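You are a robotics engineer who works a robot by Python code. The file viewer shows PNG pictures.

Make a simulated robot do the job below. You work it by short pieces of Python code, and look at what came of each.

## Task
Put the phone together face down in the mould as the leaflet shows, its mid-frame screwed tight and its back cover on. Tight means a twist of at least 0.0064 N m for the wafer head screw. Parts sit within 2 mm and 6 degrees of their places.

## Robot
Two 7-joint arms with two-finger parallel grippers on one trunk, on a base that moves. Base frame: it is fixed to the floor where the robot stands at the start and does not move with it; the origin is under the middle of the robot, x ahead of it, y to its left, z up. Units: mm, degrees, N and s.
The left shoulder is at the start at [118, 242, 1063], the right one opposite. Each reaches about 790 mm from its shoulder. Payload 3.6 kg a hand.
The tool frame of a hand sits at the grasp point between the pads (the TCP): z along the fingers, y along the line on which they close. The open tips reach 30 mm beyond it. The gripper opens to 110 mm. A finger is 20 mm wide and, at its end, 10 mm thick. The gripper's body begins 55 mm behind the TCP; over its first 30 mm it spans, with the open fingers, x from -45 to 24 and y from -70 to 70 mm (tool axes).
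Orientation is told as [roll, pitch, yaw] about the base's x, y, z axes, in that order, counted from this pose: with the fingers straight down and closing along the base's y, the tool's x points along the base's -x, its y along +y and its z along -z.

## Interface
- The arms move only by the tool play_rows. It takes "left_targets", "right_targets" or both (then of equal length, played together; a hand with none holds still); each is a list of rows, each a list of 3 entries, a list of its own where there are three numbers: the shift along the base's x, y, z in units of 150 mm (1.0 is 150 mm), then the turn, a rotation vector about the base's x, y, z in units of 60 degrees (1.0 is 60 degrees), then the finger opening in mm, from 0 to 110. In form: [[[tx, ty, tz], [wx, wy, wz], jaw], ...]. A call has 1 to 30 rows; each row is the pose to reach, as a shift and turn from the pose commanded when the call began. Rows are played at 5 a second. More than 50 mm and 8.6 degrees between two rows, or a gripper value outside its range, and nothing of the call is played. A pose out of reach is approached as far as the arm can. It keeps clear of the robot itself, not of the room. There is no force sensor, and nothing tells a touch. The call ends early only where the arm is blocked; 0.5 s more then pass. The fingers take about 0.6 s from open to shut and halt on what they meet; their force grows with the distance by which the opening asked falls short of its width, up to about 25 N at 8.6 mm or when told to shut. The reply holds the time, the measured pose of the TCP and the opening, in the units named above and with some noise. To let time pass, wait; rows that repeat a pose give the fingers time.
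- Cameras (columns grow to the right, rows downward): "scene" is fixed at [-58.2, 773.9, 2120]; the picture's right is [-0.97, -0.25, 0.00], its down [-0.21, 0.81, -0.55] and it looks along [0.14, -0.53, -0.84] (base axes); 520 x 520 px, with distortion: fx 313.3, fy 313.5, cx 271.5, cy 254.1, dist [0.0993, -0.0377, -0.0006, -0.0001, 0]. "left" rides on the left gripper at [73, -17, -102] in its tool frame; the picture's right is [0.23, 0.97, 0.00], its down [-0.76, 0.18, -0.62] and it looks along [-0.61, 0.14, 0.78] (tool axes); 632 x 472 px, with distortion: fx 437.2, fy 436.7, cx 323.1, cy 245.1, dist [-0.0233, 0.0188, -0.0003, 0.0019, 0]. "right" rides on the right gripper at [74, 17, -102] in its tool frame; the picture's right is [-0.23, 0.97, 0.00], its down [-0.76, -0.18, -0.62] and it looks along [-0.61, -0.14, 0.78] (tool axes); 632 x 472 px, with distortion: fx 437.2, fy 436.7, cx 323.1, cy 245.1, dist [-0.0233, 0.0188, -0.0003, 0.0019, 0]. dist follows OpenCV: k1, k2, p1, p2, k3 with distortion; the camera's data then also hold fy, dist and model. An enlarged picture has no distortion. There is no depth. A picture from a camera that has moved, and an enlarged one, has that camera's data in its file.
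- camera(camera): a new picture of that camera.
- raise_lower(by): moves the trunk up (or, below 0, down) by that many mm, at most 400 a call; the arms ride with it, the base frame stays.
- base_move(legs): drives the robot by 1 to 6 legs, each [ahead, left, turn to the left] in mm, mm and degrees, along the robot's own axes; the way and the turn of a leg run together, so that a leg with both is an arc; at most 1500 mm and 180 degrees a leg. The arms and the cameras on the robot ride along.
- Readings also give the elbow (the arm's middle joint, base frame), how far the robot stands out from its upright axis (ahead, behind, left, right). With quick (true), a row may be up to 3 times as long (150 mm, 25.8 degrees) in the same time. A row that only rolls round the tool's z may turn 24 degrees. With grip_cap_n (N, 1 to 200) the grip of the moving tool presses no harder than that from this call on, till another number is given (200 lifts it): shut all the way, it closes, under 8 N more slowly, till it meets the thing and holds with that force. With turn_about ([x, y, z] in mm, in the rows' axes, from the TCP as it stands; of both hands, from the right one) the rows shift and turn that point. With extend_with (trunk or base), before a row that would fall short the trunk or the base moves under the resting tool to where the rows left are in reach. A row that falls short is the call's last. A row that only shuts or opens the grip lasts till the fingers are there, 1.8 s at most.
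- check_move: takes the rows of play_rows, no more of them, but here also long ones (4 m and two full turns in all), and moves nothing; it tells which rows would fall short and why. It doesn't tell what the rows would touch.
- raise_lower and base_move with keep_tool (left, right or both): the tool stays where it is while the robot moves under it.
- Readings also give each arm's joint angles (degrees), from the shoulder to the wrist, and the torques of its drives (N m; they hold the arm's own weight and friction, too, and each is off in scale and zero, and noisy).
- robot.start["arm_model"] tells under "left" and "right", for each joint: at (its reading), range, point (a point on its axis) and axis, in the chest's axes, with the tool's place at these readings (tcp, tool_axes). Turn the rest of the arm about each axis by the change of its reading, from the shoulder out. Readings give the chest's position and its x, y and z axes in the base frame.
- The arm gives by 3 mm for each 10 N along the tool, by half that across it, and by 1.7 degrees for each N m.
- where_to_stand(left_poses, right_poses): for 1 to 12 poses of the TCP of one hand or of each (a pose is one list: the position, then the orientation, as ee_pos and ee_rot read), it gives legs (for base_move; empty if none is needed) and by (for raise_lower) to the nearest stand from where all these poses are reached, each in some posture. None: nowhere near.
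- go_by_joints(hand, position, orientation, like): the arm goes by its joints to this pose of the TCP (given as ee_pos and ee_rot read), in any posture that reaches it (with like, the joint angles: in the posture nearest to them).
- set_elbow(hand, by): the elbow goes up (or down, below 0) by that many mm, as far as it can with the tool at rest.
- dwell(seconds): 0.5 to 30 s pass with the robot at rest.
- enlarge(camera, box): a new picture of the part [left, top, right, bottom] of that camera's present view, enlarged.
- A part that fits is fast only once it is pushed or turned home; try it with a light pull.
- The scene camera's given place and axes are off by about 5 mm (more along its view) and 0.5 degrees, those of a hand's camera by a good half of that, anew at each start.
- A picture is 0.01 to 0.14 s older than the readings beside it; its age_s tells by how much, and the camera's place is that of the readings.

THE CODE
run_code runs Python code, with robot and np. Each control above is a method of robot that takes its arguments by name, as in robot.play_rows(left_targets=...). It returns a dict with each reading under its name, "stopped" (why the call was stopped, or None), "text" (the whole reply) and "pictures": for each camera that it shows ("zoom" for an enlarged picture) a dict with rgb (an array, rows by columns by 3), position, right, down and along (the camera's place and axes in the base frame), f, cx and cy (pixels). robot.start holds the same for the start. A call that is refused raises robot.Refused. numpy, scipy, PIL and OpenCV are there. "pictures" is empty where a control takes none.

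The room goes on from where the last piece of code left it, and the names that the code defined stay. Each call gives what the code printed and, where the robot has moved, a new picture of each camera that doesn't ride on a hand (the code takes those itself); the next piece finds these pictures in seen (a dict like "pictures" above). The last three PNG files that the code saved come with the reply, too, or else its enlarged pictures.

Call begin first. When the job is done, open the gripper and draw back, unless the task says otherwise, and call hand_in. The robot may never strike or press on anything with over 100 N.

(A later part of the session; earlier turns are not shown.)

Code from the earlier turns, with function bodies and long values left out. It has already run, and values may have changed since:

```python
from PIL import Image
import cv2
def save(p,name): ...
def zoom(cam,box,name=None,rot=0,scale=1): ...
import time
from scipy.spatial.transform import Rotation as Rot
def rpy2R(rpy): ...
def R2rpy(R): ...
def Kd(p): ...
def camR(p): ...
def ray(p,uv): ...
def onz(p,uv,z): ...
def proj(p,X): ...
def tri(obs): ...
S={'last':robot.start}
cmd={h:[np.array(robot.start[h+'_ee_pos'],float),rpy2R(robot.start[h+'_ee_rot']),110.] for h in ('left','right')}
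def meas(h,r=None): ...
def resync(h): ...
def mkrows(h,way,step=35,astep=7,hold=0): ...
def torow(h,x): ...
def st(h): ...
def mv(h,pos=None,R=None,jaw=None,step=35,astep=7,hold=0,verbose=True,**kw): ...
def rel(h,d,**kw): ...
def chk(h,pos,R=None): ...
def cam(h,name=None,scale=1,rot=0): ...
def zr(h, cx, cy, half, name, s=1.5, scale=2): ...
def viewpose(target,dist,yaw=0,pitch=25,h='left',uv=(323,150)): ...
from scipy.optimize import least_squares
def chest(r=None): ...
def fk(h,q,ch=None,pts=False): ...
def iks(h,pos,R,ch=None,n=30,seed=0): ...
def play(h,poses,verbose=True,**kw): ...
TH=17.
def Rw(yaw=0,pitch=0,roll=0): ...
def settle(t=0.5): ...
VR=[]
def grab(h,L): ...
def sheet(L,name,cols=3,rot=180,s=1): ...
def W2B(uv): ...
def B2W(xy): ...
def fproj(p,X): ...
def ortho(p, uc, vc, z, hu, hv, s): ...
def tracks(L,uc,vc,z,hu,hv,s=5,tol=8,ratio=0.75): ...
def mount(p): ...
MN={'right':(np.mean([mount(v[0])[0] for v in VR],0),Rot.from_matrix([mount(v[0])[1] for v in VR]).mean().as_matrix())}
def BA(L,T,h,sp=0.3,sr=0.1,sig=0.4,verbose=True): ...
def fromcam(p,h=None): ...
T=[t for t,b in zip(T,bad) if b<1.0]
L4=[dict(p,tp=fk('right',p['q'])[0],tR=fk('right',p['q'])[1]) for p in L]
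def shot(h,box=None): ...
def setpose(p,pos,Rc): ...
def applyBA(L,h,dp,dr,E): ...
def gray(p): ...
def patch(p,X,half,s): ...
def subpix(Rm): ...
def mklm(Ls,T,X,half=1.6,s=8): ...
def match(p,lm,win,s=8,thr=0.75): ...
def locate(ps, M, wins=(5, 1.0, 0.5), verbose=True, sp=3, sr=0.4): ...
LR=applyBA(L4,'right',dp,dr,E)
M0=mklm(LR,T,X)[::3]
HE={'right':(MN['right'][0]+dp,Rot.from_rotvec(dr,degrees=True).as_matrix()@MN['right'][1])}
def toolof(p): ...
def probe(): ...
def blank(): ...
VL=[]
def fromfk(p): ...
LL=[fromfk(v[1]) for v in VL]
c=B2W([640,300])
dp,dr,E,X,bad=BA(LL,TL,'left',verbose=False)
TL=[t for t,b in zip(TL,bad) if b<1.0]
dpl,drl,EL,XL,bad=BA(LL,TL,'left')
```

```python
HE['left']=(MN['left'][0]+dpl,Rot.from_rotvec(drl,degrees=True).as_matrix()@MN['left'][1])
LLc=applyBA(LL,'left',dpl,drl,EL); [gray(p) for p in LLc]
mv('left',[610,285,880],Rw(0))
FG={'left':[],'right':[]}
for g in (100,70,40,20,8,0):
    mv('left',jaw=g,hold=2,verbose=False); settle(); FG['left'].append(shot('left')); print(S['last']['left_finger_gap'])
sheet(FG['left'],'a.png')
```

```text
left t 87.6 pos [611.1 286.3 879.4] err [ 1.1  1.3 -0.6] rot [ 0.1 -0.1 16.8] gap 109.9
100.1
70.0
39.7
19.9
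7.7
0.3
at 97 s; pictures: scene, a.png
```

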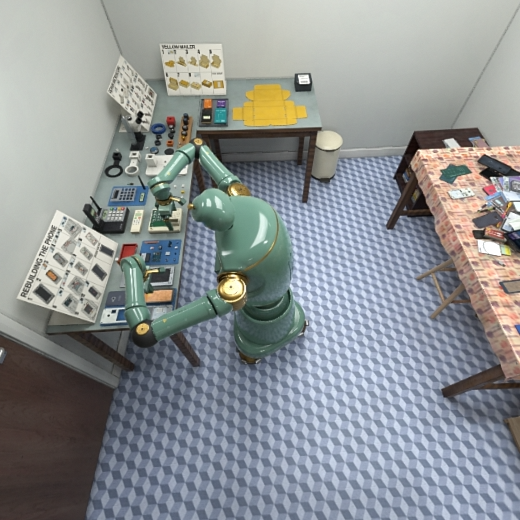

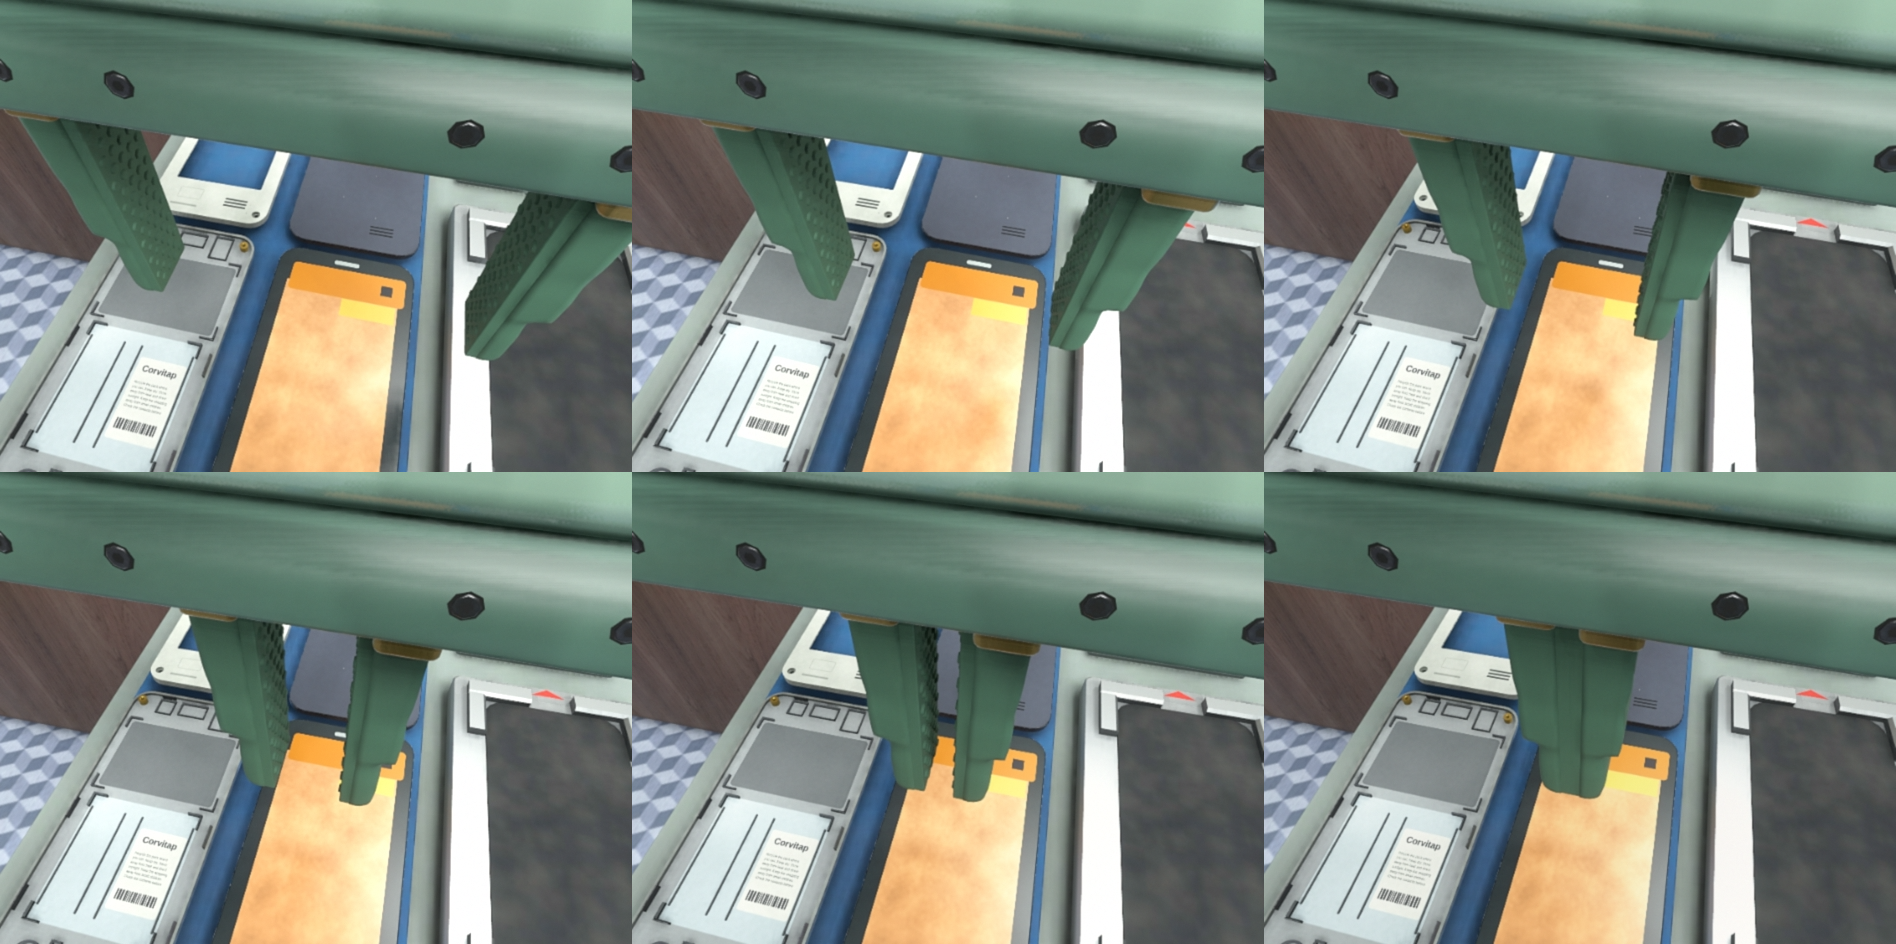

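```python
def T2B(p,x):  # tool coordinates -> base, through the picture's own camera pose
    tp,tR=toolof(p); return np.asarray(x,float)@tR.T+tp
def zbox(h,X,half,p=None):
    p=p or dict(shot(h)); uv=fproj(p,X); hw=half; hh=half*472/632
    cx=np.clip(uv[0],hw,632-hw); cy=np.clip(uv[1],hh,472-hh); return [cx-hw,cy-hh,cx+hw,cy+hh]
def nomcam(h):
    return {'position':HE[h][0],'right':HE[h][1][:,0],'down':HE[h][1][:,1],'along':HE[h][1][:,2],'f':437.2,'fy':436.7,'cx':323.1,'cy':245.1,'dist':np.array([-0.0233,0.0188,-0.0003,0.0019,0])}
def tbox(h,x,half): return zbox(h,np.array(x,float),half,nomcam(h))
def intool(p):
    return setpose(p,HE[p['hand']][0],HE[p['hand']][1])
def draw(p,lines=(),pts=(),s=2,col=(255,0,0),gain=None):
    im=np.ascontiguousarray(p['rgb'][::-1,::-1]); H,Wd=im.shape[:2]
    if gain: im=(255*(im/255.)**gain).astype(np.uint8)
    im=cv2.resize(im,None,fx=s,fy=s,interpolation=cv2.INTER_CUBIC)
    def f(X):
        uv=fproj(p,np.atleast_2d(X)); return ((np.array([Wd-1,H-1])-uv)+.5)*s-.5
    for l in lines:
        c=col
        if isinstance(l,tuple): l,c=l
        cv2.polylines(im,[np.round(f(l)*16).astype(np.int32)],False,c,1,cv2.LINE_AA,4)
    for x in pts:
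        q=f(x)[0]; cv2.circle(im,tuple(np.round(q*16).astype(int).tolist()),40,(0,255,0),1,cv2.LINE_AA,4)
    return im
def px(X,Y,s=2,Wd=632,H=472): return (Wd-1-((X+.5)/s-.5),H-1-((Y+.5)/s-.5))
def put(ims,name,cols=2):
    if not isinstance(ims,list): ims=[ims]; cols=1
    ims=list(ims)
    while len(ims)%cols: ims.append(np.zeros_like(ims[0]))
    Image.fromarray(np.vstack([np.hstack(ims[i:i+cols]) for i in range(0,len(ims),cols)])).save(name)
def fingl(g,z=30,w=10):
    return [np.array([[-w,s*g/2,z],[w,s*g/2,z],[w,s*g/2,z-15],[w,s*g/2,z],[w,s*(g/2+10),z]]) for s in (1,-1)]
FZ=[]
for g in (8,):
    mv('left',jaw=g,hold=2,verbose=False); settle(); p=shot('left',tbox('left',[5,0,28],53)); FZ.append(p); put(draw(intool(p),fingl(p['gap'])),'a.png'); print(p['gap'])
mv('left',jaw=90,hold=2,verbose=False); settle()
ims=[]
for s_ in (1,-1):
    p=shot('left',tbox('left',[0,s_*47,28],53)); FZ.append(p); ims.append(draw(intool(p),fingl(p['gap']),s=1.5)); print(p['gap'])
put(ims,'b.png')
```

```text
8.4
90.4
90.4
at 100 s; pictures: scene, a.png, b.png
```

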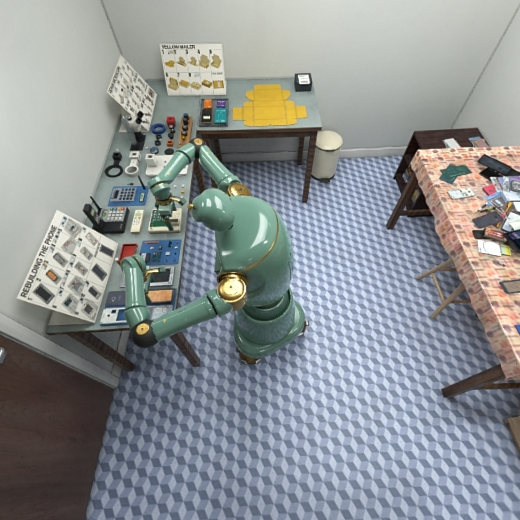

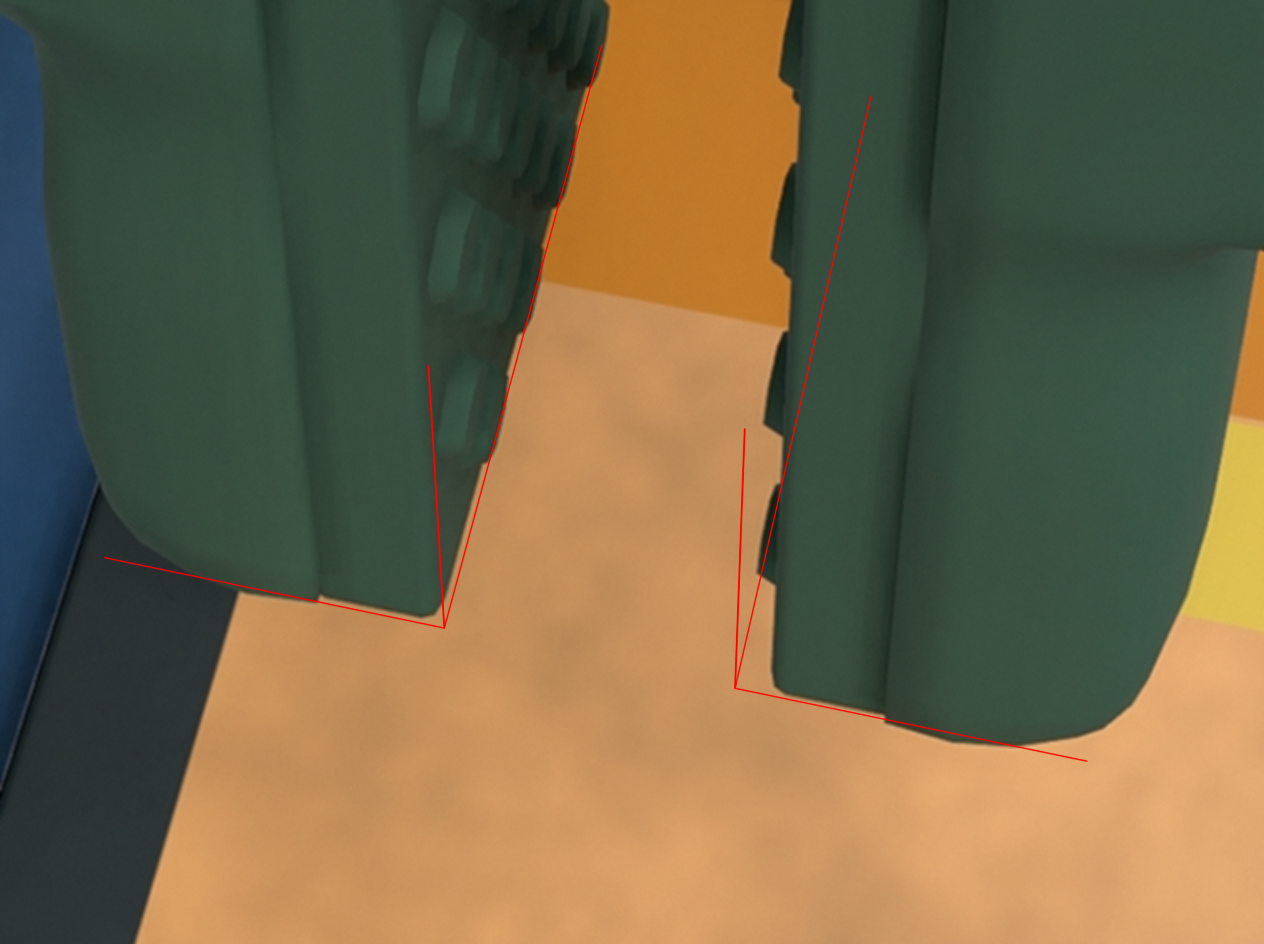

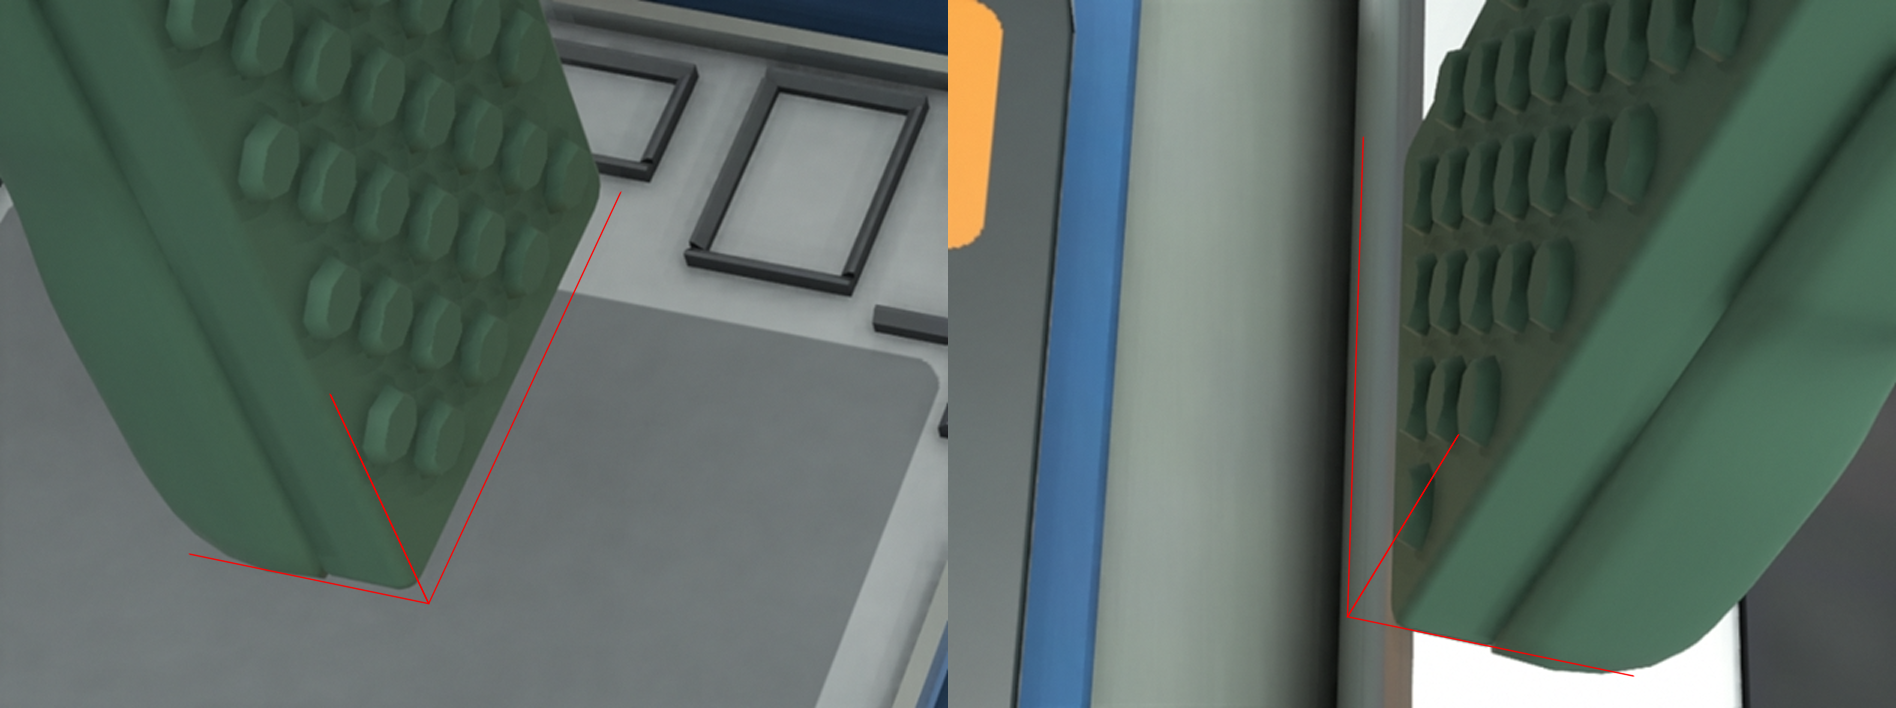

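```python
def grid(im,uc,vc,hu,hv,s,step=10,col=(255,255,0),lines=False):
    im=im.copy()
    for u in np.arange(np.ceil((uc-hu)/step)*step,uc+hu,step):
        y=int(round((uc+hu-u)*s-.5)); cv2.line(im,(0,y),(im.shape[1] if lines else 12,y),col,1); cv2.putText(im,'%g'%round(u,1),(14,y+4),0,0.45,col,1,cv2.LINE_AA)
    for v in np.arange(np.ceil((vc-hv)/step)*step,vc+hv,step):
        x=int(round((vc+hv-v)*s-.5)); cv2.line(im,(x,0),(x,im.shape[0] if lines else 12),col,1); cv2.putText(im,'%g'%round(v,1),(x-12,26),0,0.45,col,1,cv2.LINE_AA)
    return im
def calpose(p):
    a,b=fk(p['hand'],p['q'],p['ch']); h=p['hand']; return setpose(p,a+b@HE[h][0],b@HE[h][1])
pf=setpose(VR[0][0],LR[0]['position'],camR(LR[0]))
put(grid(ortho(pf,0,-130,794,120,90,4)[0],0,-130,120,90,4,20),'a.png')
pf=setpose(VL[0][0],LLc[0]['position'],camR(LLc[0]))
put(grid(ortho(pf,20,110,792,150,180,3)[0],20,110,150,180,3,20),'b.png')
```

```text
at 100 s; pictures: a.png, b.png
```

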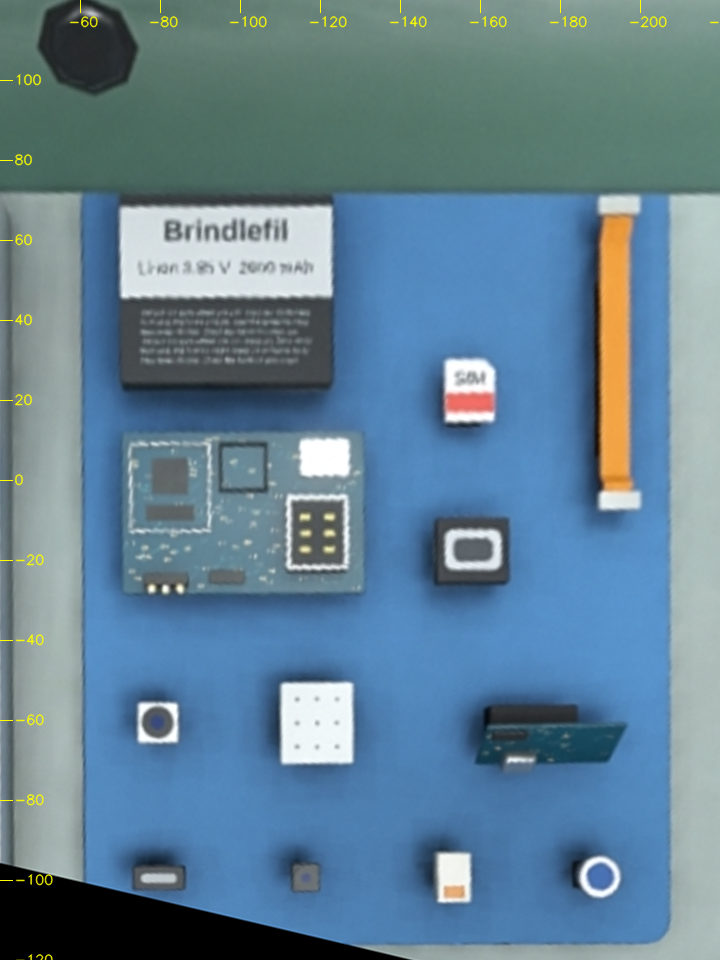

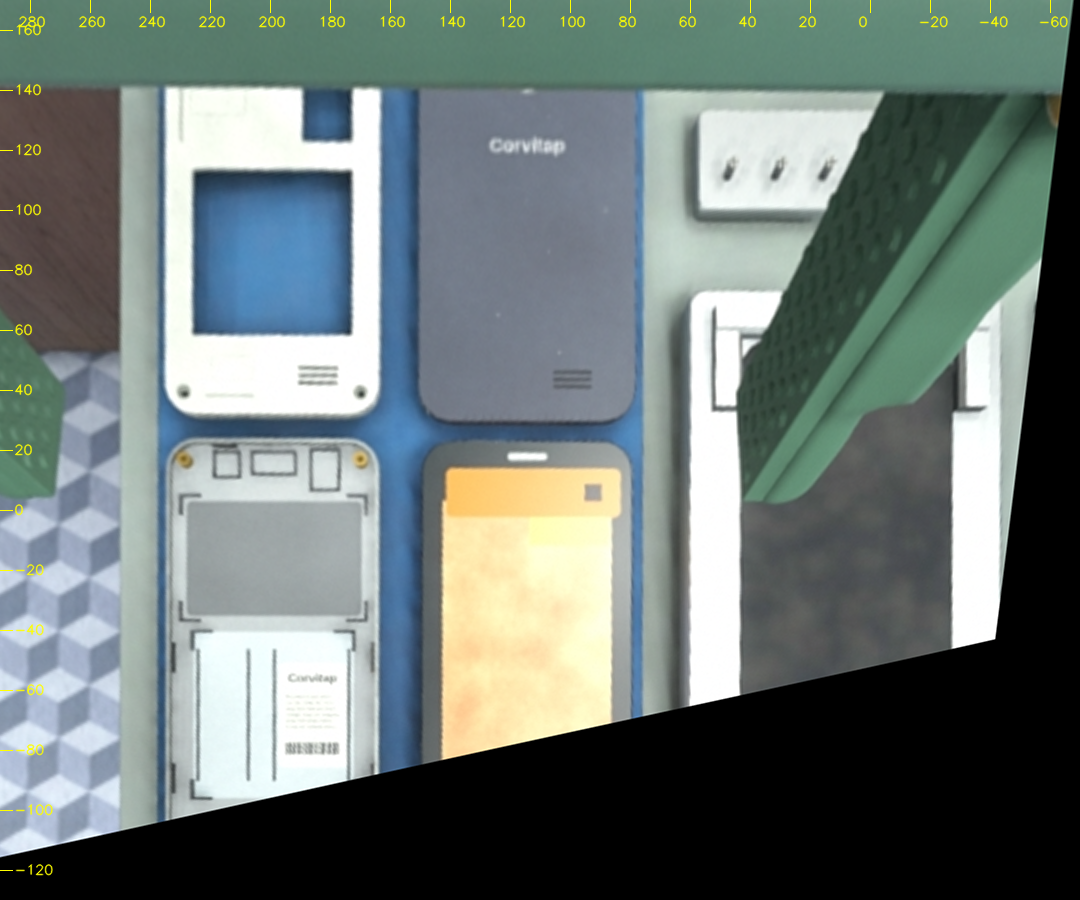

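```python
def big(h,box=(106,0,526,314),n=2):
    l,t,r,b=box; w=(r-l)/n; hh=(b-t)/n; tiles=[]
    for i in range(n):
        for j in range(n):
            tiles.append(shot(h,[max(0,l+j*w-3),max(0,t+i*hh-3),min(632,l+(j+1)*w+3),min(472,t+(i+1)*hh+3)]))
    f=max(p['f'] for p in tiles)
    x0=min(-p['cx']/p['f'] for p in tiles);x1=max((631-p['cx'])/p['f'] for p in tiles);y0=min(-p['cy']/p['f'] for p in tiles);y1=max((471-p['cy'])/p['f'] for p in tiles)
    Wd,H=int((x1-x0)*f),int((y1-y0)*f); cx,cy=-x0*f,-y0*f; acc=np.zeros((H,Wd,3),np.float32); wt=np.zeros((H,Wd,1),np.float32)
    U,V=np.meshgrid(np.arange(Wd),np.arange(H))
    for p in tiles:
        mx=((U-cx)/f*p['f']+p['cx']).astype(np.float32); my=((V-cy)/f*p['f']+p['cy']).astype(np.float32)
        w_=np.clip(np.minimum(np.minimum(mx,631-mx),np.minimum(my,471-my))+.5,0,12)[...,None]
        acc+=w_*cv2.remap(p['rgb'],mx,my,cv2.INTER_CUBIC,borderMode=cv2.BORDER_REPLICATE); wt+=w_
    q=dict(tiles[0]); q.update(rgb=np.clip(acc/np.maximum(wt,1e-6),0,255).astype(np.uint8),f=f,cx=cx,cy=cy); return q
def wp(u,v,z): return W2B([u,v,z])
t0=time.time()
mv('left',wp(-40,200,960),Rw(20),jaw=110)
BR=[]
for (tg,d,yaw,pit) in [((-40,-130,792),230,0,20),((-50,-130,792),240,0,-20),((-40,-130,792),230,-90,-20),((-20,-130,792),220,-90,20),((0,-60,792),250,-45,10),((-20,-30,792),240,-135,0),((-10,0,792),230,-90,15),((-30,0,792),240,0,10)]:
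    P,R=viewpose(wp(*tg),d,TH+yaw,pit,'right')
    if P[2]<875: print('low',P); P[2]=875
    mv('right',P,R,verbose=False); settle(); BR.append(big('right')); print(B2W(P),S['last']['right_joint angles'])
print(time.time()-t0,BR[0]['rgb'].shape,BR[0]['f']); sheet(BR,'a.png',cols=4,s=0.37)
```

```text
left t 101.0 pos [584.6 362.9 958.4] err [ 0.33  2.33 -1.6 ] rot [-0.2  0.  37.2] gap 110.2
[ -29.44 -124.15  898.87] [115.9, 26.6, -103.5, 86.6, -101.0, 113.6, -161.5]
[-117.74 -123.16  887.6 ] [118.3, 39.8, -103.2, 138.3, -137.3, 98.5, -111.2]
[-34.15 -69.4  880.66] [110.9, 13.8, -98.3, 93.9, -135.1, 128.2, -58.4]
[ -15.14 -141.57  888.97] [90.4, 43.5, -70.1, 103.7, -119.4, 102.7, -65.6]
[ -4.06 -44.86 918.23] [106.1, 20.4, -84.3, 86.3, -117.5, 113.4, -107.3]
[  6.73 -12.95 905.  ] [101.7, 11.9, -79.5, 83.6, -137.5, 123.1, -18.3]
[ -4.15  -1.21 899.39] [96.1, 18.6, -74.6, 91.6, -127.7, 107.3, -54.4]
[-40.87   6.84 908.66] [110.5, 10.5, -91.6, 85.1, -112.7, 113.5, -144.1]
34.248913526535034 (932, 1253, 3) 1274.0
at 122 s; pictures: scene, a.png
```

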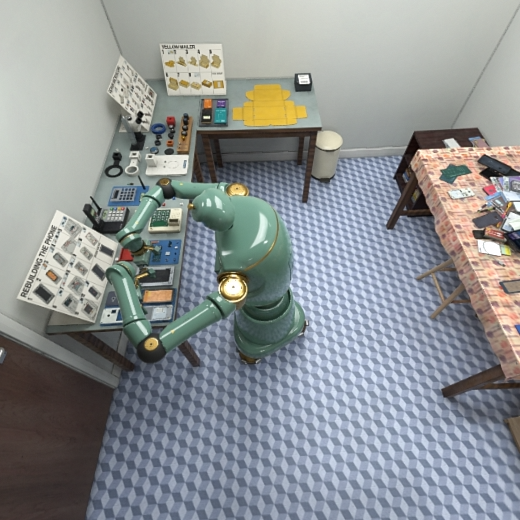

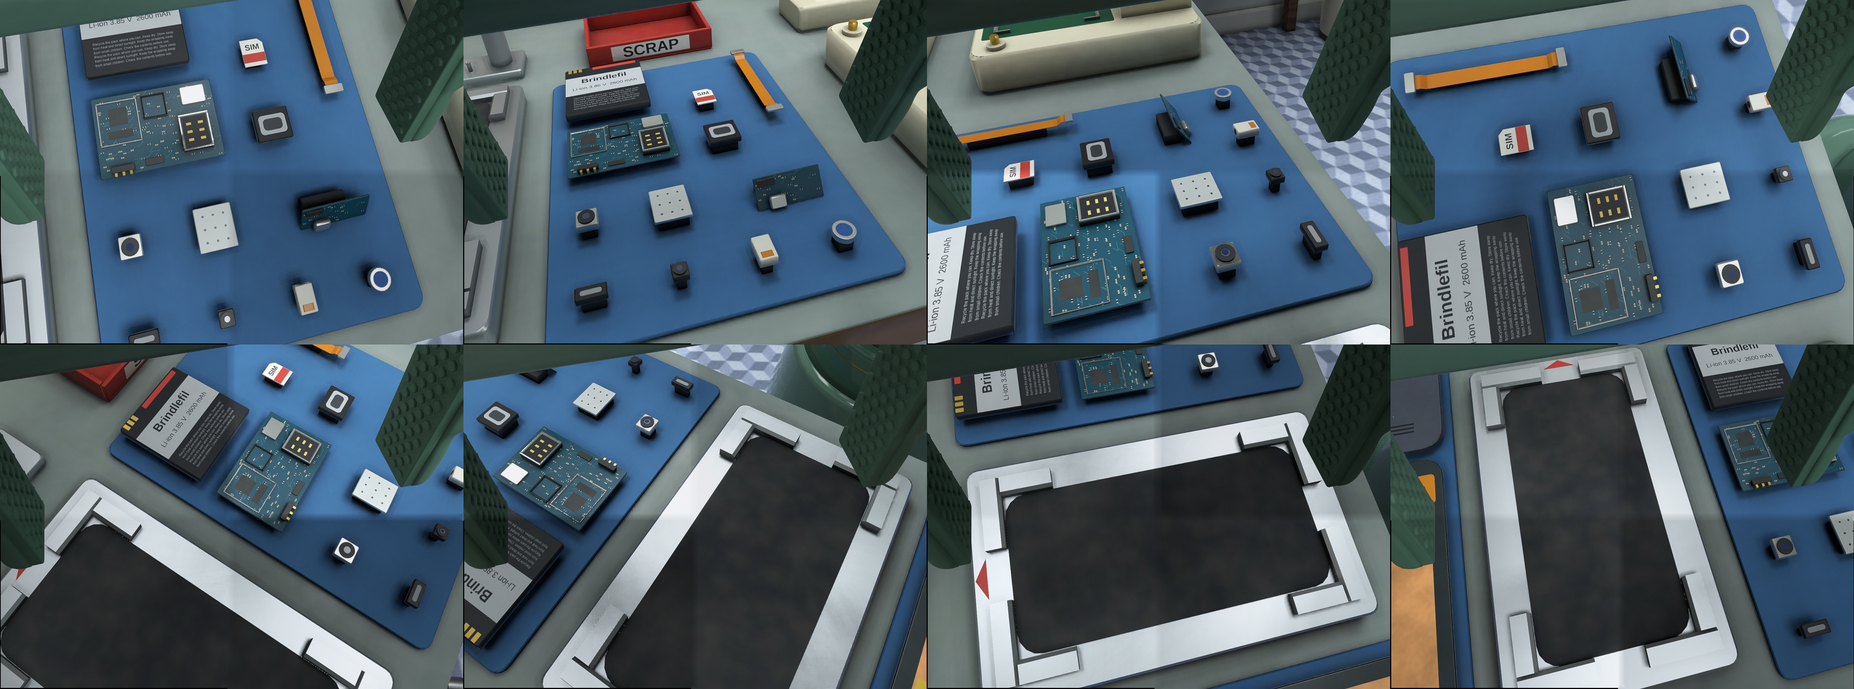

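```python
def big(h,box=(106,0,526,314),n=2):
    l,t,r,b=box; w=(r-l)/n; hh=(b-t)/n; tiles=[]
    for i in range(n):
        for j in range(n):
            tiles.append(shot(h,[max(0,l+j*w-3),max(0,t+i*hh-3),min(632,l+(j+1)*w+3),min(472,t+(i+1)*hh+3)]))
    f=max(p['f'] for p in tiles)
    x0=min(-p['cx']/p['f'] for p in tiles);x1=max((631-p['cx'])/p['f'] for p in tiles);y0=min(-p['cy']/p['f'] for p in tiles);y1=max((471-p['cy'])/p['f'] for p in tiles)
    Wd,H=int((x1-x0)*f),int((y1-y0)*f); cx,cy=-x0*f,-y0*f; acc=np.zeros((H,Wd,3),np.float32); wt=np.zeros((H,Wd,1),np.float32)
    U,V=np.meshgrid(np.arange(Wd),np.arange(H)); gs=[]
    for p in tiles:
        mx=((U-cx)/f*p['f']+p['cx']).astype(np.float32); my=((V-cy)/f*p['f']+p['cy']).astype(np.float32)
        w_=np.clip(np.minimum(np.minimum(mx,631-mx),np.minimum(my,471-my))+.5,0,12)[...,None]
        im=cv2.remap(p['rgb'],mx,my,cv2.INTER_CUBIC,borderMode=cv2.BORDER_REPLICATE).astype(np.float32)
        ov=((w_>1)&(wt>1))[...,0]; g=1.
        if ov.sum()>200: g=float(np.median((acc[ov]/wt[ov]).sum(1)/(im[ov].sum(1)+1)))
        gs.append(g); acc+=w_*im*g; wt+=w_
    q=dict(tiles[0]); q.update(rgb=np.clip(acc/np.maximum(wt,1e-6)/np.mean(gs),0,255).astype(np.uint8),f=f,cx=cx,cy=cy); return q
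mv('right',wp(-60,-100,950),Rw(-10)); mv('right',wp(-90,-260,980),Rw(-10))
BL=[]
for (tg,d,yaw,pit) in [((-30,60,792),260,0,15),((-20,-30,792),250,20,10),((-20,-30,792),250,90,10),((-20,30,792),250,90,-15),((-20,60,792),250,130,10),((-10,10,792),240,5,-15),((-30,140,792),250,45,10),((-30,130,792),240,90,-20)]:
    P,R=viewpose(wp(*tg),d,TH+yaw,pit,'left')
    if P[2]<875: print('low',P); P[2]=875
    mv('left',P,R,verbose=False); settle(); BL.append(big('left')); print(B2W(P),S['last']['left_joint angles'])
sheet(BL,'a.png',cols=4,s=0.37)
```

```text
right t 123.3 pos [651.3  68.1 949.3] err [-1.56  0.27 -0.7 ] rot [0.3 0.3 7. ] gap 109.9
right t 124.7 pos [669.8 -94.6 982.2] err [-1.15 -0.65  2.2 ] rot [0.1 0.1 7. ] gap 109.9
[-34.39  51.17 928.71] [110.9, 16.5, -89.5, 85.5, -111.9, 120.3, -149.1]
[-30.08 -42.01 918.23] [106.8, 2.9, -85.0, 75.7, -118.6, 115.8, -123.5]
[-12.16 -43.58 918.23] [97.8, 5.5, -73.4, 82.5, -136.5, 116.6, -52.6]
[-12.16 -35.65 900.67] [109.5, -7.0, -92.9, 66.4, -135.7, 129.7, -62.5]
[ -5.27  54.64 918.23] [95.4, 21.9, -70.6, 99.6, -143.1, 121.1, -16.1]
[-68.33  -1.97 893.14] [114.0, 10.6, -97.1, 107.9, -131.2, 103.9, -108.1]
[-34.06 124.86 918.23] [107.5, 34.5, -86.1, 101.6, -113.8, 110.4, -101.8]
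[-23.16  62.26 887.6 ] [112.4, 8.9, -99.1, 87.1, -132.4, 128.0, -57.2]
at 144 s; pictures: scene, a.png
```

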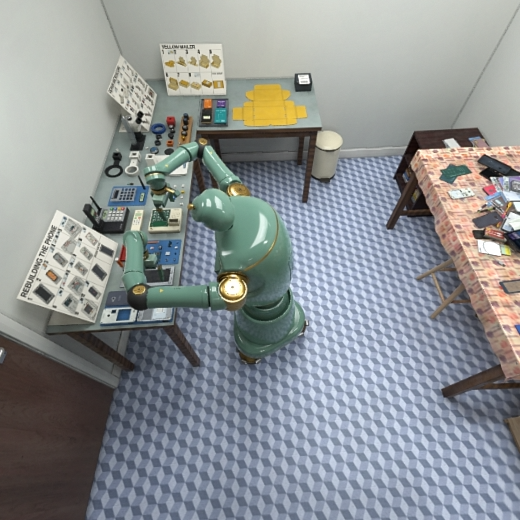

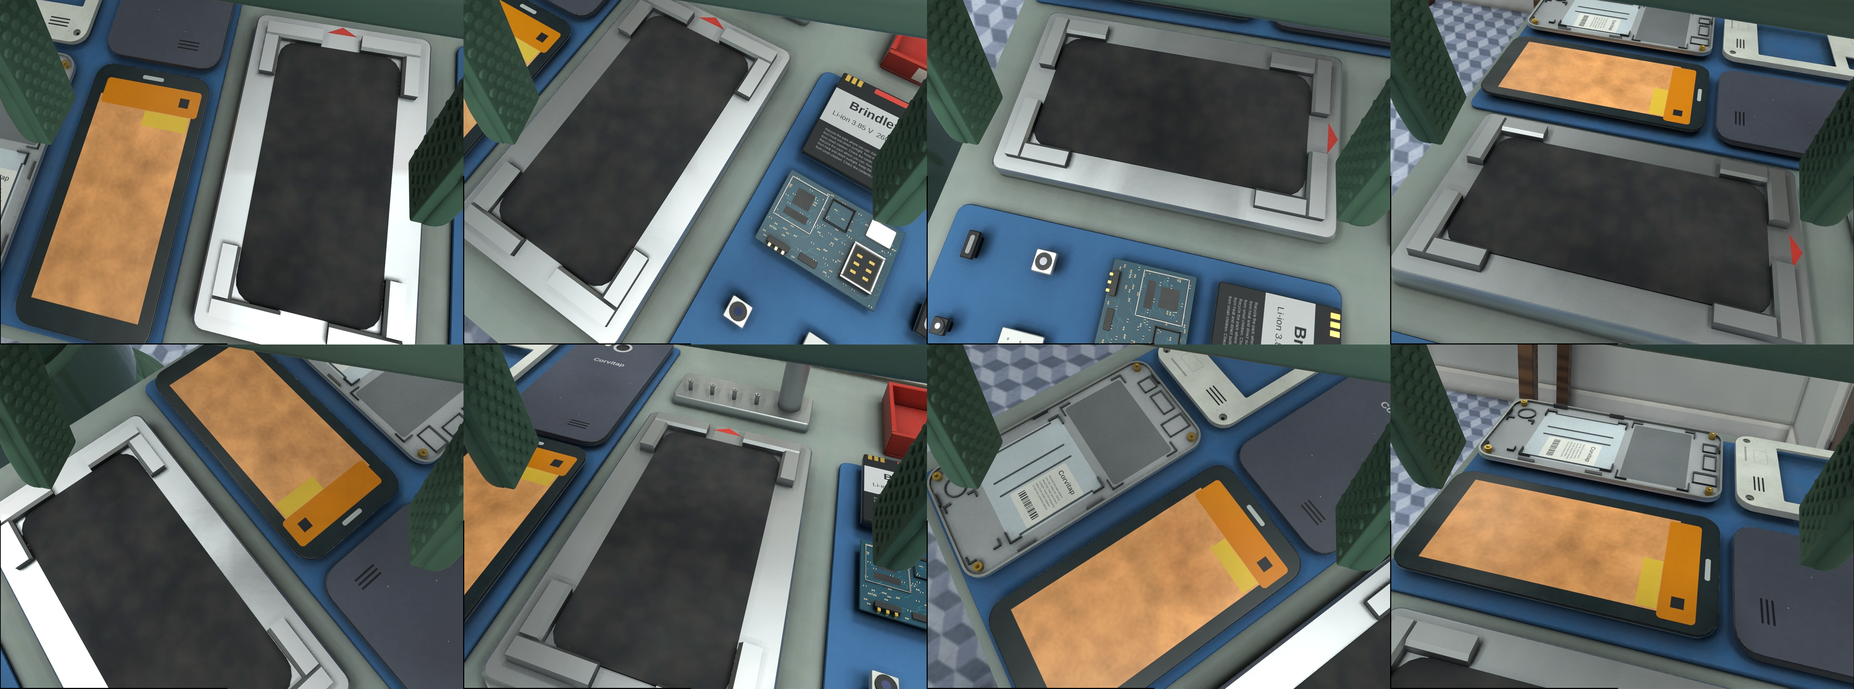

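```python
from scipy.spatial import cKDTree
from scipy.optimize._numdiff import approx_derivative, group_columns
import scipy.sparse as sps, scipy.sparse.linalg as spl
def tracks(L,uc,vc,z,hu,hv,s=5,tol=6,ratio=0.75,minv=3):
    sift=cv2.SIFT_create(contrastThreshold=0.015); F=[]
    for p in L:
        im,m=ortho(p,uc,vc,z,hu,hv,s); H,Wd=p['rgb'].shape[:2]
        mask=((m[...,0]>8)&(m[...,0]<Wd-8)&(m[...,1]>8)&(m[...,1]<H-8))
        gr=(im[...,1].astype(int)>1.18*im[...,0])&(im[...,1].astype(int)>1.12*im[...,2]); gr=cv2.dilate(cv2.erode(gr.astype(np.uint8),np.ones((7,7))),np.ones((25,25)))>0
        mask=(mask&~gr).astype(np.uint8)
        g=cv2.cvtColor(im,cv2.COLOR_RGB2GRAY); k=sift.detect(g,mask); seenk=set(); k2=[]
        for kk in k:
            key=(round(kk.pt[0],1),round(kk.pt[1],1))
            if key in seenk or kk.size>14: continue
            seenk.add(key); kk.angle=0; k2.append(kk)
        k,d=sift.compute(g,k2); xy=np.array([kk.pt for kk in k],np.float32)-0.25
        uv=cv2.remap(m,xy[None,:,0],xy[None,:,1],cv2.INTER_LINEAR)[0]; F.append((xy/s,d,uv))
    par={}
    def find(a):
        while par.setdefault(a,a)!=a: a=par[a]
        return a
    from scipy.spatial.distance import cdist
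    for i in range(len(L)):
        for j in range(i+1,len(L)):
            a,b=F[i][1],F[j][1]; D=np.sqrt(np.maximum((a*a).sum(1)[:,None]+(b*b).sum(1)[None]-2*a@b.T,0)); D[cdist(F[i][0],F[j][0])>tol]=1e4
            o=D.argmin(1); d1=D[np.arange(len(D)),o]; back=D.argmin(0); D[np.arange(len(D)),o]=1e4; d2=D.min(1)
            for a in np.where((d1<200)&(d1<ratio*d2)&(back[o]==np.arange(len(D))))[0]: par[find((i,a))]=find((j,o[a]))
    T={}
    for a in list(par): T.setdefault(find(a),[]).append(a)
    return [[(i,F[i][2][a]) for i,a in t] for t in T.values() if len(t)>=minv and len(set(i for i,a in t))==len(t)]
def BA2(L,T,sp=0.35,sr=0.07,sig=0.4,verbose=True,its=14):
    n=len(L); I=np.array([i for t in T for i,_ in t]); J=np.array([j for j,t in enumerate(T) for _ in t]); UV=np.array([uv for t in T for _,uv in t],float)
    X0=np.array([tri([(L[i],uv) for i,uv in t])[0] for t in T])
    f=np.array([p['f'] for p in L])[I]; cc=np.array([[p['cx'],p['cy']] for p in L])[I]
    FKs=[fk(p['hand'],p['q'],p['ch']) for p in L]; tp=np.array([a for a,b in FKs]); tR=np.array([b for a,b in FKs]); Hh=np.array([int(p['hand']=='right') for p in L])
    mp=np.array([MN['left'][0],MN['right'][0]]); mR=np.array([MN['left'][1],MN['right'][1]]); G=18
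    def un(x): return x[:G].reshape(2,9),x[G:G+6*n].reshape(n,6),x[G+6*n:].reshape(-1,3)
    def poses(x):
        A,E,X=un(x); Rt=Rot.from_rotvec(E[:,3:],degrees=True).as_matrix()@tR; pt=tp+E[:,:3]+A[Hh,6:9]
        hR=Rot.from_rotvec(A[:,3:6],degrees=True).as_matrix()@mR; hp=mp+A[:,:3]
        return pt+np.einsum('nij,nj->ni',Rt,hp[Hh]),Rt@hR[Hh],hp,hR
    def res(x):
        A,E,X=un(x); pc,Rc,_,_=poses(x)
        Xc=np.einsum('nji,nj->ni',Rc[I],X[J]-pc[I]); e=(Xc[:,:2]/Xc[:,2:]*f[:,None]+cc-UV)/sig
        e=e/np.sqrt(np.sqrt(1+(e**2).sum(1,keepdims=True)/2))
        return np.r_[e.ravel(),(A/np.array([3,3,3,.4,.4,.4,1,1,1])).ravel(),(E/np.array([sp,sp,sp*1.6,sr,sr,sr])).ravel()]
    x=np.r_[np.zeros(G+6*n),X0.ravel()]; rows=[];cols=[]
    for k in range(len(I)):
        c=list(range(9*Hh[I[k]],9*Hh[I[k]]+9))+list(range(G+6*I[k],G+6*I[k]+6))+list(range(G+6*n+3*J[k],G+6*n+3*J[k]+3))
        for rr in (2*k,2*k+1): rows+= [rr]*len(c); cols+=c
    rows+=list(range(2*len(I),2*len(I)+G+6*n)); cols+=list(range(G+6*n))
    Sp=sps.csr_matrix((np.ones(len(rows)),(rows,cols))); g=group_columns(Sp)
    for it in range(its):
        r=res(x); Jm=approx_derivative(res,x,sparsity=(Sp,g),abs_step=1e-4,method='2-point'); H=(Jm.T@Jm).tocsc()
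        dx=spl.spsolve(H+1e-6*sps.eye(len(x)),-Jm.T@r); a=1
        while a>0.01 and (res(x+a*dx)**2).sum()>(r**2).sum(): a/=2
        x=x+a*dx
    A,E,X=un(x); e=np.linalg.norm(res(x)[:2*len(I)].reshape(-1,2),axis=1)*sig
    if verbose: print(A,'med px',np.median(e),'E std',E.std(0)); 
    bad=np.zeros(len(T)); np.maximum.at(bad,J,e); pc,Rc,hp,hR=poses(x)
    return [setpose(p,a,b) for p,a,b in zip(L,pc,Rc)],X,bad,A,E,hp,hR
t0=time.time()
ALL=[calpose(p) for p in BR+BL+[v[1] for v in VL]]
TT=tracks(ALL,30,15,792,165,235,s=5); print(len(TT),np.bincount([i for t in TT for i,_ in t]),time.time()-t0)
AC,XX,bad,A,E,hp,hR=BA2(ALL,TT,its=8); TT=[t for t,b in zip(TT,bad) if b<0.9]; print(len(TT),np.bincount([i for t in TT for i,_ in t]))
AC,XX,bad,A,E,hp,hR=BA2(AC,TT); print(E[:16],time.time()-t0)
Xw=B2W(XX); im=np.zeros((660,940,3),np.uint8)
import matplotlib; matplotlib.use('Agg')
```

```text
1504 [387 309 360 361 536 323 265 411 152 427 240 178 109 131 309 275 343 245
 355 364 196  61  78  34 347 309 305 308] 162.63900899887085
[[-0.84  1.76 -0.21  0.01  0.07  0.29  2.01  2.45  0.51]
 [ 0.02  1.23  0.41  0.23  0.13  0.    2.19  1.69  0.65]] med px 0.558937511122423 E std [0.35 0.67 0.48 0.05 0.07 0.05]
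438 [ 17  16   1  10  28  27  22  21  65   9  17 104  36  14 191 176 233 164
 232 226 116  11  21  19 231 194 197 190]
[[-0.92  1.75  0.09  0.01  0.06  0.27  1.09  1.41  0.46]
 [-0.3   1.16 -0.12  0.23  0.24 -0.03  1.44  0.86  0.2 ]] med px 0.17918280329771366 E std [0.35 0.63 0.51 0.04 0.04 0.04]
[[-0.27  0.53 -1.03  0.02  0.04  0.03]
 [-0.04  0.1  -0.13  0.    0.01  0.01]
 [-0.35 -0.25  0.57 -0.02  0.02 -0.01]
 [-0.18 -0.65 -0.43 -0.05  0.01 -0.02]
 [ 0.17  0.03  0.3  -0.01 -0.02 -0.05]
 [ 0.05  0.25  0.52  0.03 -0.   -0.04]
 [ 0.6   0.83  0.7   0.03 -0.07  0.07]
 [ 0.2  -0.73 -0.44 -0.03  0.    0.01]
 [ 0.06 -0.99  0.53 -0.05  0.03 -0.07]
 [-0.59  0.62 -0.49  0.04  0.07 -0.  ]
 [ 0.14 -0.93 -0.01 -0.04 -0.01  0.07]
 [-0.31 -1.31 -0.44 -0.04  0.09  0.01]
 [-0.9   0.34 -0.58 -0.01  0.06  0.07]
 [ 0.25  0.11  0.2  -0.03  0.01  0.04]
 [ 0.01 -0.55  0.51 -0.04  0.04 -0.06]
 [ 0.52  0.37 -0.05 -0.   -0.04  0.05]] 170.08596849441528
Traceback (most recent call last):
  File "code29", line 68, in <module>
    import matplotlib; matplotlib.use('Agg')
    ^^^^^^^^^^^^^^^^^
ModuleNotFoundError: No module named 'matplotlib'
at 144 s; pictures: none, as the robot has not moved
```

```python
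def BA2(L,T,sp=0.4,sr=0.06,sig=0.4,verbose=True,its=20):
    n=len(L); I=np.array([i for t in T for i,_ in t]); J=np.array([j for j,t in enumerate(T) for _ in t]); UV=np.array([uv for t in T for _,uv in t],float)
    X0=np.array([tri([(L[i],uv) for i,uv in t])[0] for t in T])
    f=np.array([p['f'] for p in L])[I]; cc=np.array([[p['cx'],p['cy']] for p in L])[I]
    FKs=[fk(p['hand'],p['q'],p['ch']) for p in L]; tp=np.array([a for a,b in FKs]); tR=np.array([b for a,b in FKs]); Hh=np.array([int(p['hand']=='right') for p in L])
    mp=np.array([MN['left'][0],MN['right'][0]]); mR=np.array([MN['left'][1],MN['right'][1]]); G=18
    def un(x): return x[:G].reshape(2,9),x[G:G+6*n].reshape(n,6),x[G+6*n:].reshape(-1,3)
    def poses(x):
        A,E,X=un(x); Rt=Rot.from_rotvec(E[:,3:],degrees=True).as_matrix()@tR; pt=tp+E[:,:3]+A[Hh,6:9]
        hR=Rot.from_rotvec(A[:,3:6],degrees=True).as_matrix()@mR; hp=mp+A[:,:3]
        return pt+np.einsum('nij,nj->ni',Rt,hp[Hh]),Rt@hR[Hh],hp,hR
    def err(x):
        A,E,X=un(x); pc,Rc,_,_=poses(x)
        Xc=np.einsum('nji,nj->ni',Rc[I],X[J]-pc[I]); return (Xc[:,:2]/Xc[:,2:]*f[:,None]+cc-UV)
    def res(x):
        A,E,X=un(x)
        return np.r_[(err(x)*w/sig).ravel(),(A/np.array([3,3,3,.4,.4,.4,1,1,1])).ravel(),(E/np.array([sp,sp,sp*1.4,sr,sr,sr])).ravel()]
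    x=np.r_[np.zeros(G+6*n),X0.ravel()]; rows=[];cols=[]
    for k in range(len(I)):
        c=list(range(9*Hh[I[k]],9*Hh[I[k]]+9))+list(range(G+6*I[k],G+6*I[k]+6))+list(range(G+6*n+3*J[k],G+6*n+3*J[k]+3))
        for rr in (2*k,2*k+1): rows+= [rr]*len(c); cols+=c
    rows+=list(range(2*len(I),2*len(I)+G+6*n)); cols+=list(range(G+6*n))
    Sp=sps.csr_matrix((np.ones(len(rows)),(rows,cols))); g=group_columns(Sp)
    for it in range(its):
        sc=max(0.4,10*0.6**it); w=1/np.sqrt(1+(err(x)**2).sum(1,keepdims=True)/sc**2)
        r=res(x); Jm=approx_derivative(res,x,sparsity=(Sp,g),abs_step=1e-5,method='2-point'); H=(Jm.T@Jm).tocsc()
        x=x+spl.spsolve(H+1e-4*sps.eye(len(x)),-Jm.T@r)
    A,E,X=un(x); e=np.linalg.norm(err(x),axis=1)
    if verbose: print(A,'med px',np.median(e),'E std',E.std(0),[round(float(np.median(e[I==i])),2) if (I==i).any() else 0 for i in range(n)]); 
    bad=np.zeros(len(T)); np.maximum.at(bad,J,e); pc,Rc,hp,hR=poses(x)
    return [setpose(p,a,b) for p,a,b in zip(L,pc,Rc)],X,bad,A,E,hp,hR
TT0=tracks(ALL,30,15,792,165,235,s=5)
AC,XX,bad,A,E,hp,hR=BA2(ALL,TT0); TT=[t for t,b in zip(TT0,bad) if b<1.5]; print(len(TT),np.bincount([i for t in TT for i,_ in t]))
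AC,XX,bad,A,E,hp,hR=BA2(AC,TT); print(E[:16])
```

```text
[[-0.86  1.63 -0.01 -0.02  0.04  0.23 -0.23  0.33 -0.11]
 [-0.38  1.05  0.38  0.23  0.24 -0.05  0.23 -0.33  0.11]] med px 0.1568937217405158 E std [0.38 0.73 0.54 0.03 0.04 0.05] [0.13, 0.17, 0.1, 0.11, 0.12, 0.11, 0.16, 0.13, 0.27, 0.13, 0.17, 0.32, 0.25, 0.1, 0.19, 0.23, 0.2, 0.17, 0.18, 0.21, 0.3, 0.71, 0.53, 0.2, 0.17, 0.16, 0.17, 0.14]
1016 [324 271 318 321 458 269 178 330  67 324 146 100  33  83 211 185 244 164
 255 243 110  13  22  19 247 220 213 209]
[[-0.87  1.63  0.06 -0.01  0.04  0.22 -0.24  0.29 -0.09]
 [-0.43  1.06  0.46  0.23  0.24 -0.05  0.24 -0.29  0.09]] med px 0.12663930911145319 E std [0.38 0.7  0.54 0.03 0.03 0.04] [0.11, 0.16, 0.1, 0.11, 0.11, 0.1, 0.12, 0.12, 0.18, 0.11, 0.11, 0.22, 0.14, 0.08, 0.16, 0.2, 0.17, 0.16, 0.14, 0.18, 0.21, 0.19, 0.22, 0.18, 0.13, 0.13, 0.14, 0.12]
[[-0.22  0.65 -1.29 -0.    0.01  0.05]
 [-0.06  0.19 -0.27 -0.02  0.04 -0.02]
 [-0.33 -0.48  0.3  -0.01  0.03 -0.1 ]
 [-0.17 -0.86 -0.45  0.01 -0.04  0.  ]
 [ 0.08 -0.03  0.37  0.01 -0.03 -0.04]
 [ 0.07  0.46  0.62 -0.04 -0.   -0.01]
 [ 0.71  0.85  0.91  0.02 -0.02  0.05]
 [-0.03 -0.82 -0.16  0.   -0.    0.03]
 [-0.04 -1.1   0.56 -0.05  0.02 -0.07]
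 [-0.57  0.9  -0.95  0.04  0.06 -0.04]
 [ 0.22 -1.02  0.08 -0.03 -0.04  0.  ]
 [-0.23 -1.39 -0.45 -0.02  0.08  0.01]
 [-0.91  0.32 -0.52  0.    0.02  0.06]
 [ 0.54  0.26 -0.01 -0.05  0.01  0.07]
 [-0.07 -0.65  0.56 -0.04  0.02 -0.06]
 [ 0.54  0.32  0.02 -0.01 -0.04  0.05]]
at 144 s; pictures: none, as the robot has not moved
```

```python
HE={'left':(hp[0],hR[0]),'right':(hp[1],hR[1])}; OFF={'left':A[0,6:9],'right':A[1,6:9]}
for p in AC: gray(p)
Xw=B2W(XX)
def zs(u0,u1,v0,v1):
    k=(Xw[:,0]>u0)&(Xw[:,0]<u1)&(Xw[:,1]>v0)&(Xw[:,1]<v1); return k.sum(),np.percentile(Xw[k,2],[10,50,90]) if k.any() else None
print('board',zs(-28,-13,-130,-95),'batt',zs(25,70,-122,-70),'frame',zs(-85,-50,178,195),'disp',zs(-115,20,82,148),'cover',zs(30,170,80,150),'mid',zs(32,170,165,235),'mould',zs(-100,70,-45,60),'shield',zs(-70,-50,-128,-110),'sim',zs(14,30,-164,-150))
def oview(p,uc,vc,z,hu,hv,s,step=10,gain=None,lines=()):
    im=ortho(p,uc,vc,z,hu,hv,s)[0]
    if gain: im=(255*(im/255.)**gain).astype(np.uint8)
    for l in lines:
        l=np.array(l,float); 
        if l.shape[1]==3:
            Xb=W2B(l); o=np.array(p['position']); l=B2W(o+(Xb-o)*((z-o[2])/(Xb[:,2:]-o[2])))
        q=np.stack([(vc+hv-l[:,1])*s-.5,(uc+hu-l[:,0])*s-.5],1); cv2.polylines(im,[np.round(q*16).astype(np.int32)],False,(255,0,0),1,cv2.LINE_AA,4)
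    return grid(im,uc,vc,hu,hv,s,step)
put([oview(AC[7],-12,8,793,95,56,6),oview(AC[10],-12,8,793,95,56,6)],'a.png')
```

```text
board (np.int64(41), array([791.46, 791.49, 794.75])) batt (np.int64(272), array([795.66, 795.71, 795.78])) frame (np.int64(197), array([791.58, 791.66, 791.74])) disp (np.int64(18), array([792.37, 792.51, 792.59])) cover (np.int64(16), array([791.16, 791.42, 791.47])) mid (np.int64(42), array([794.59, 794.76, 794.95])) mould (np.int64(25), array([793.48, 795.05, 799.01])) shield (np.int64(3), array([791.81, 791.99, 792.07])) sim (np.int64(20), array([791.19, 791.28, 791.33]))
at 144 s; pictures: a.png
```

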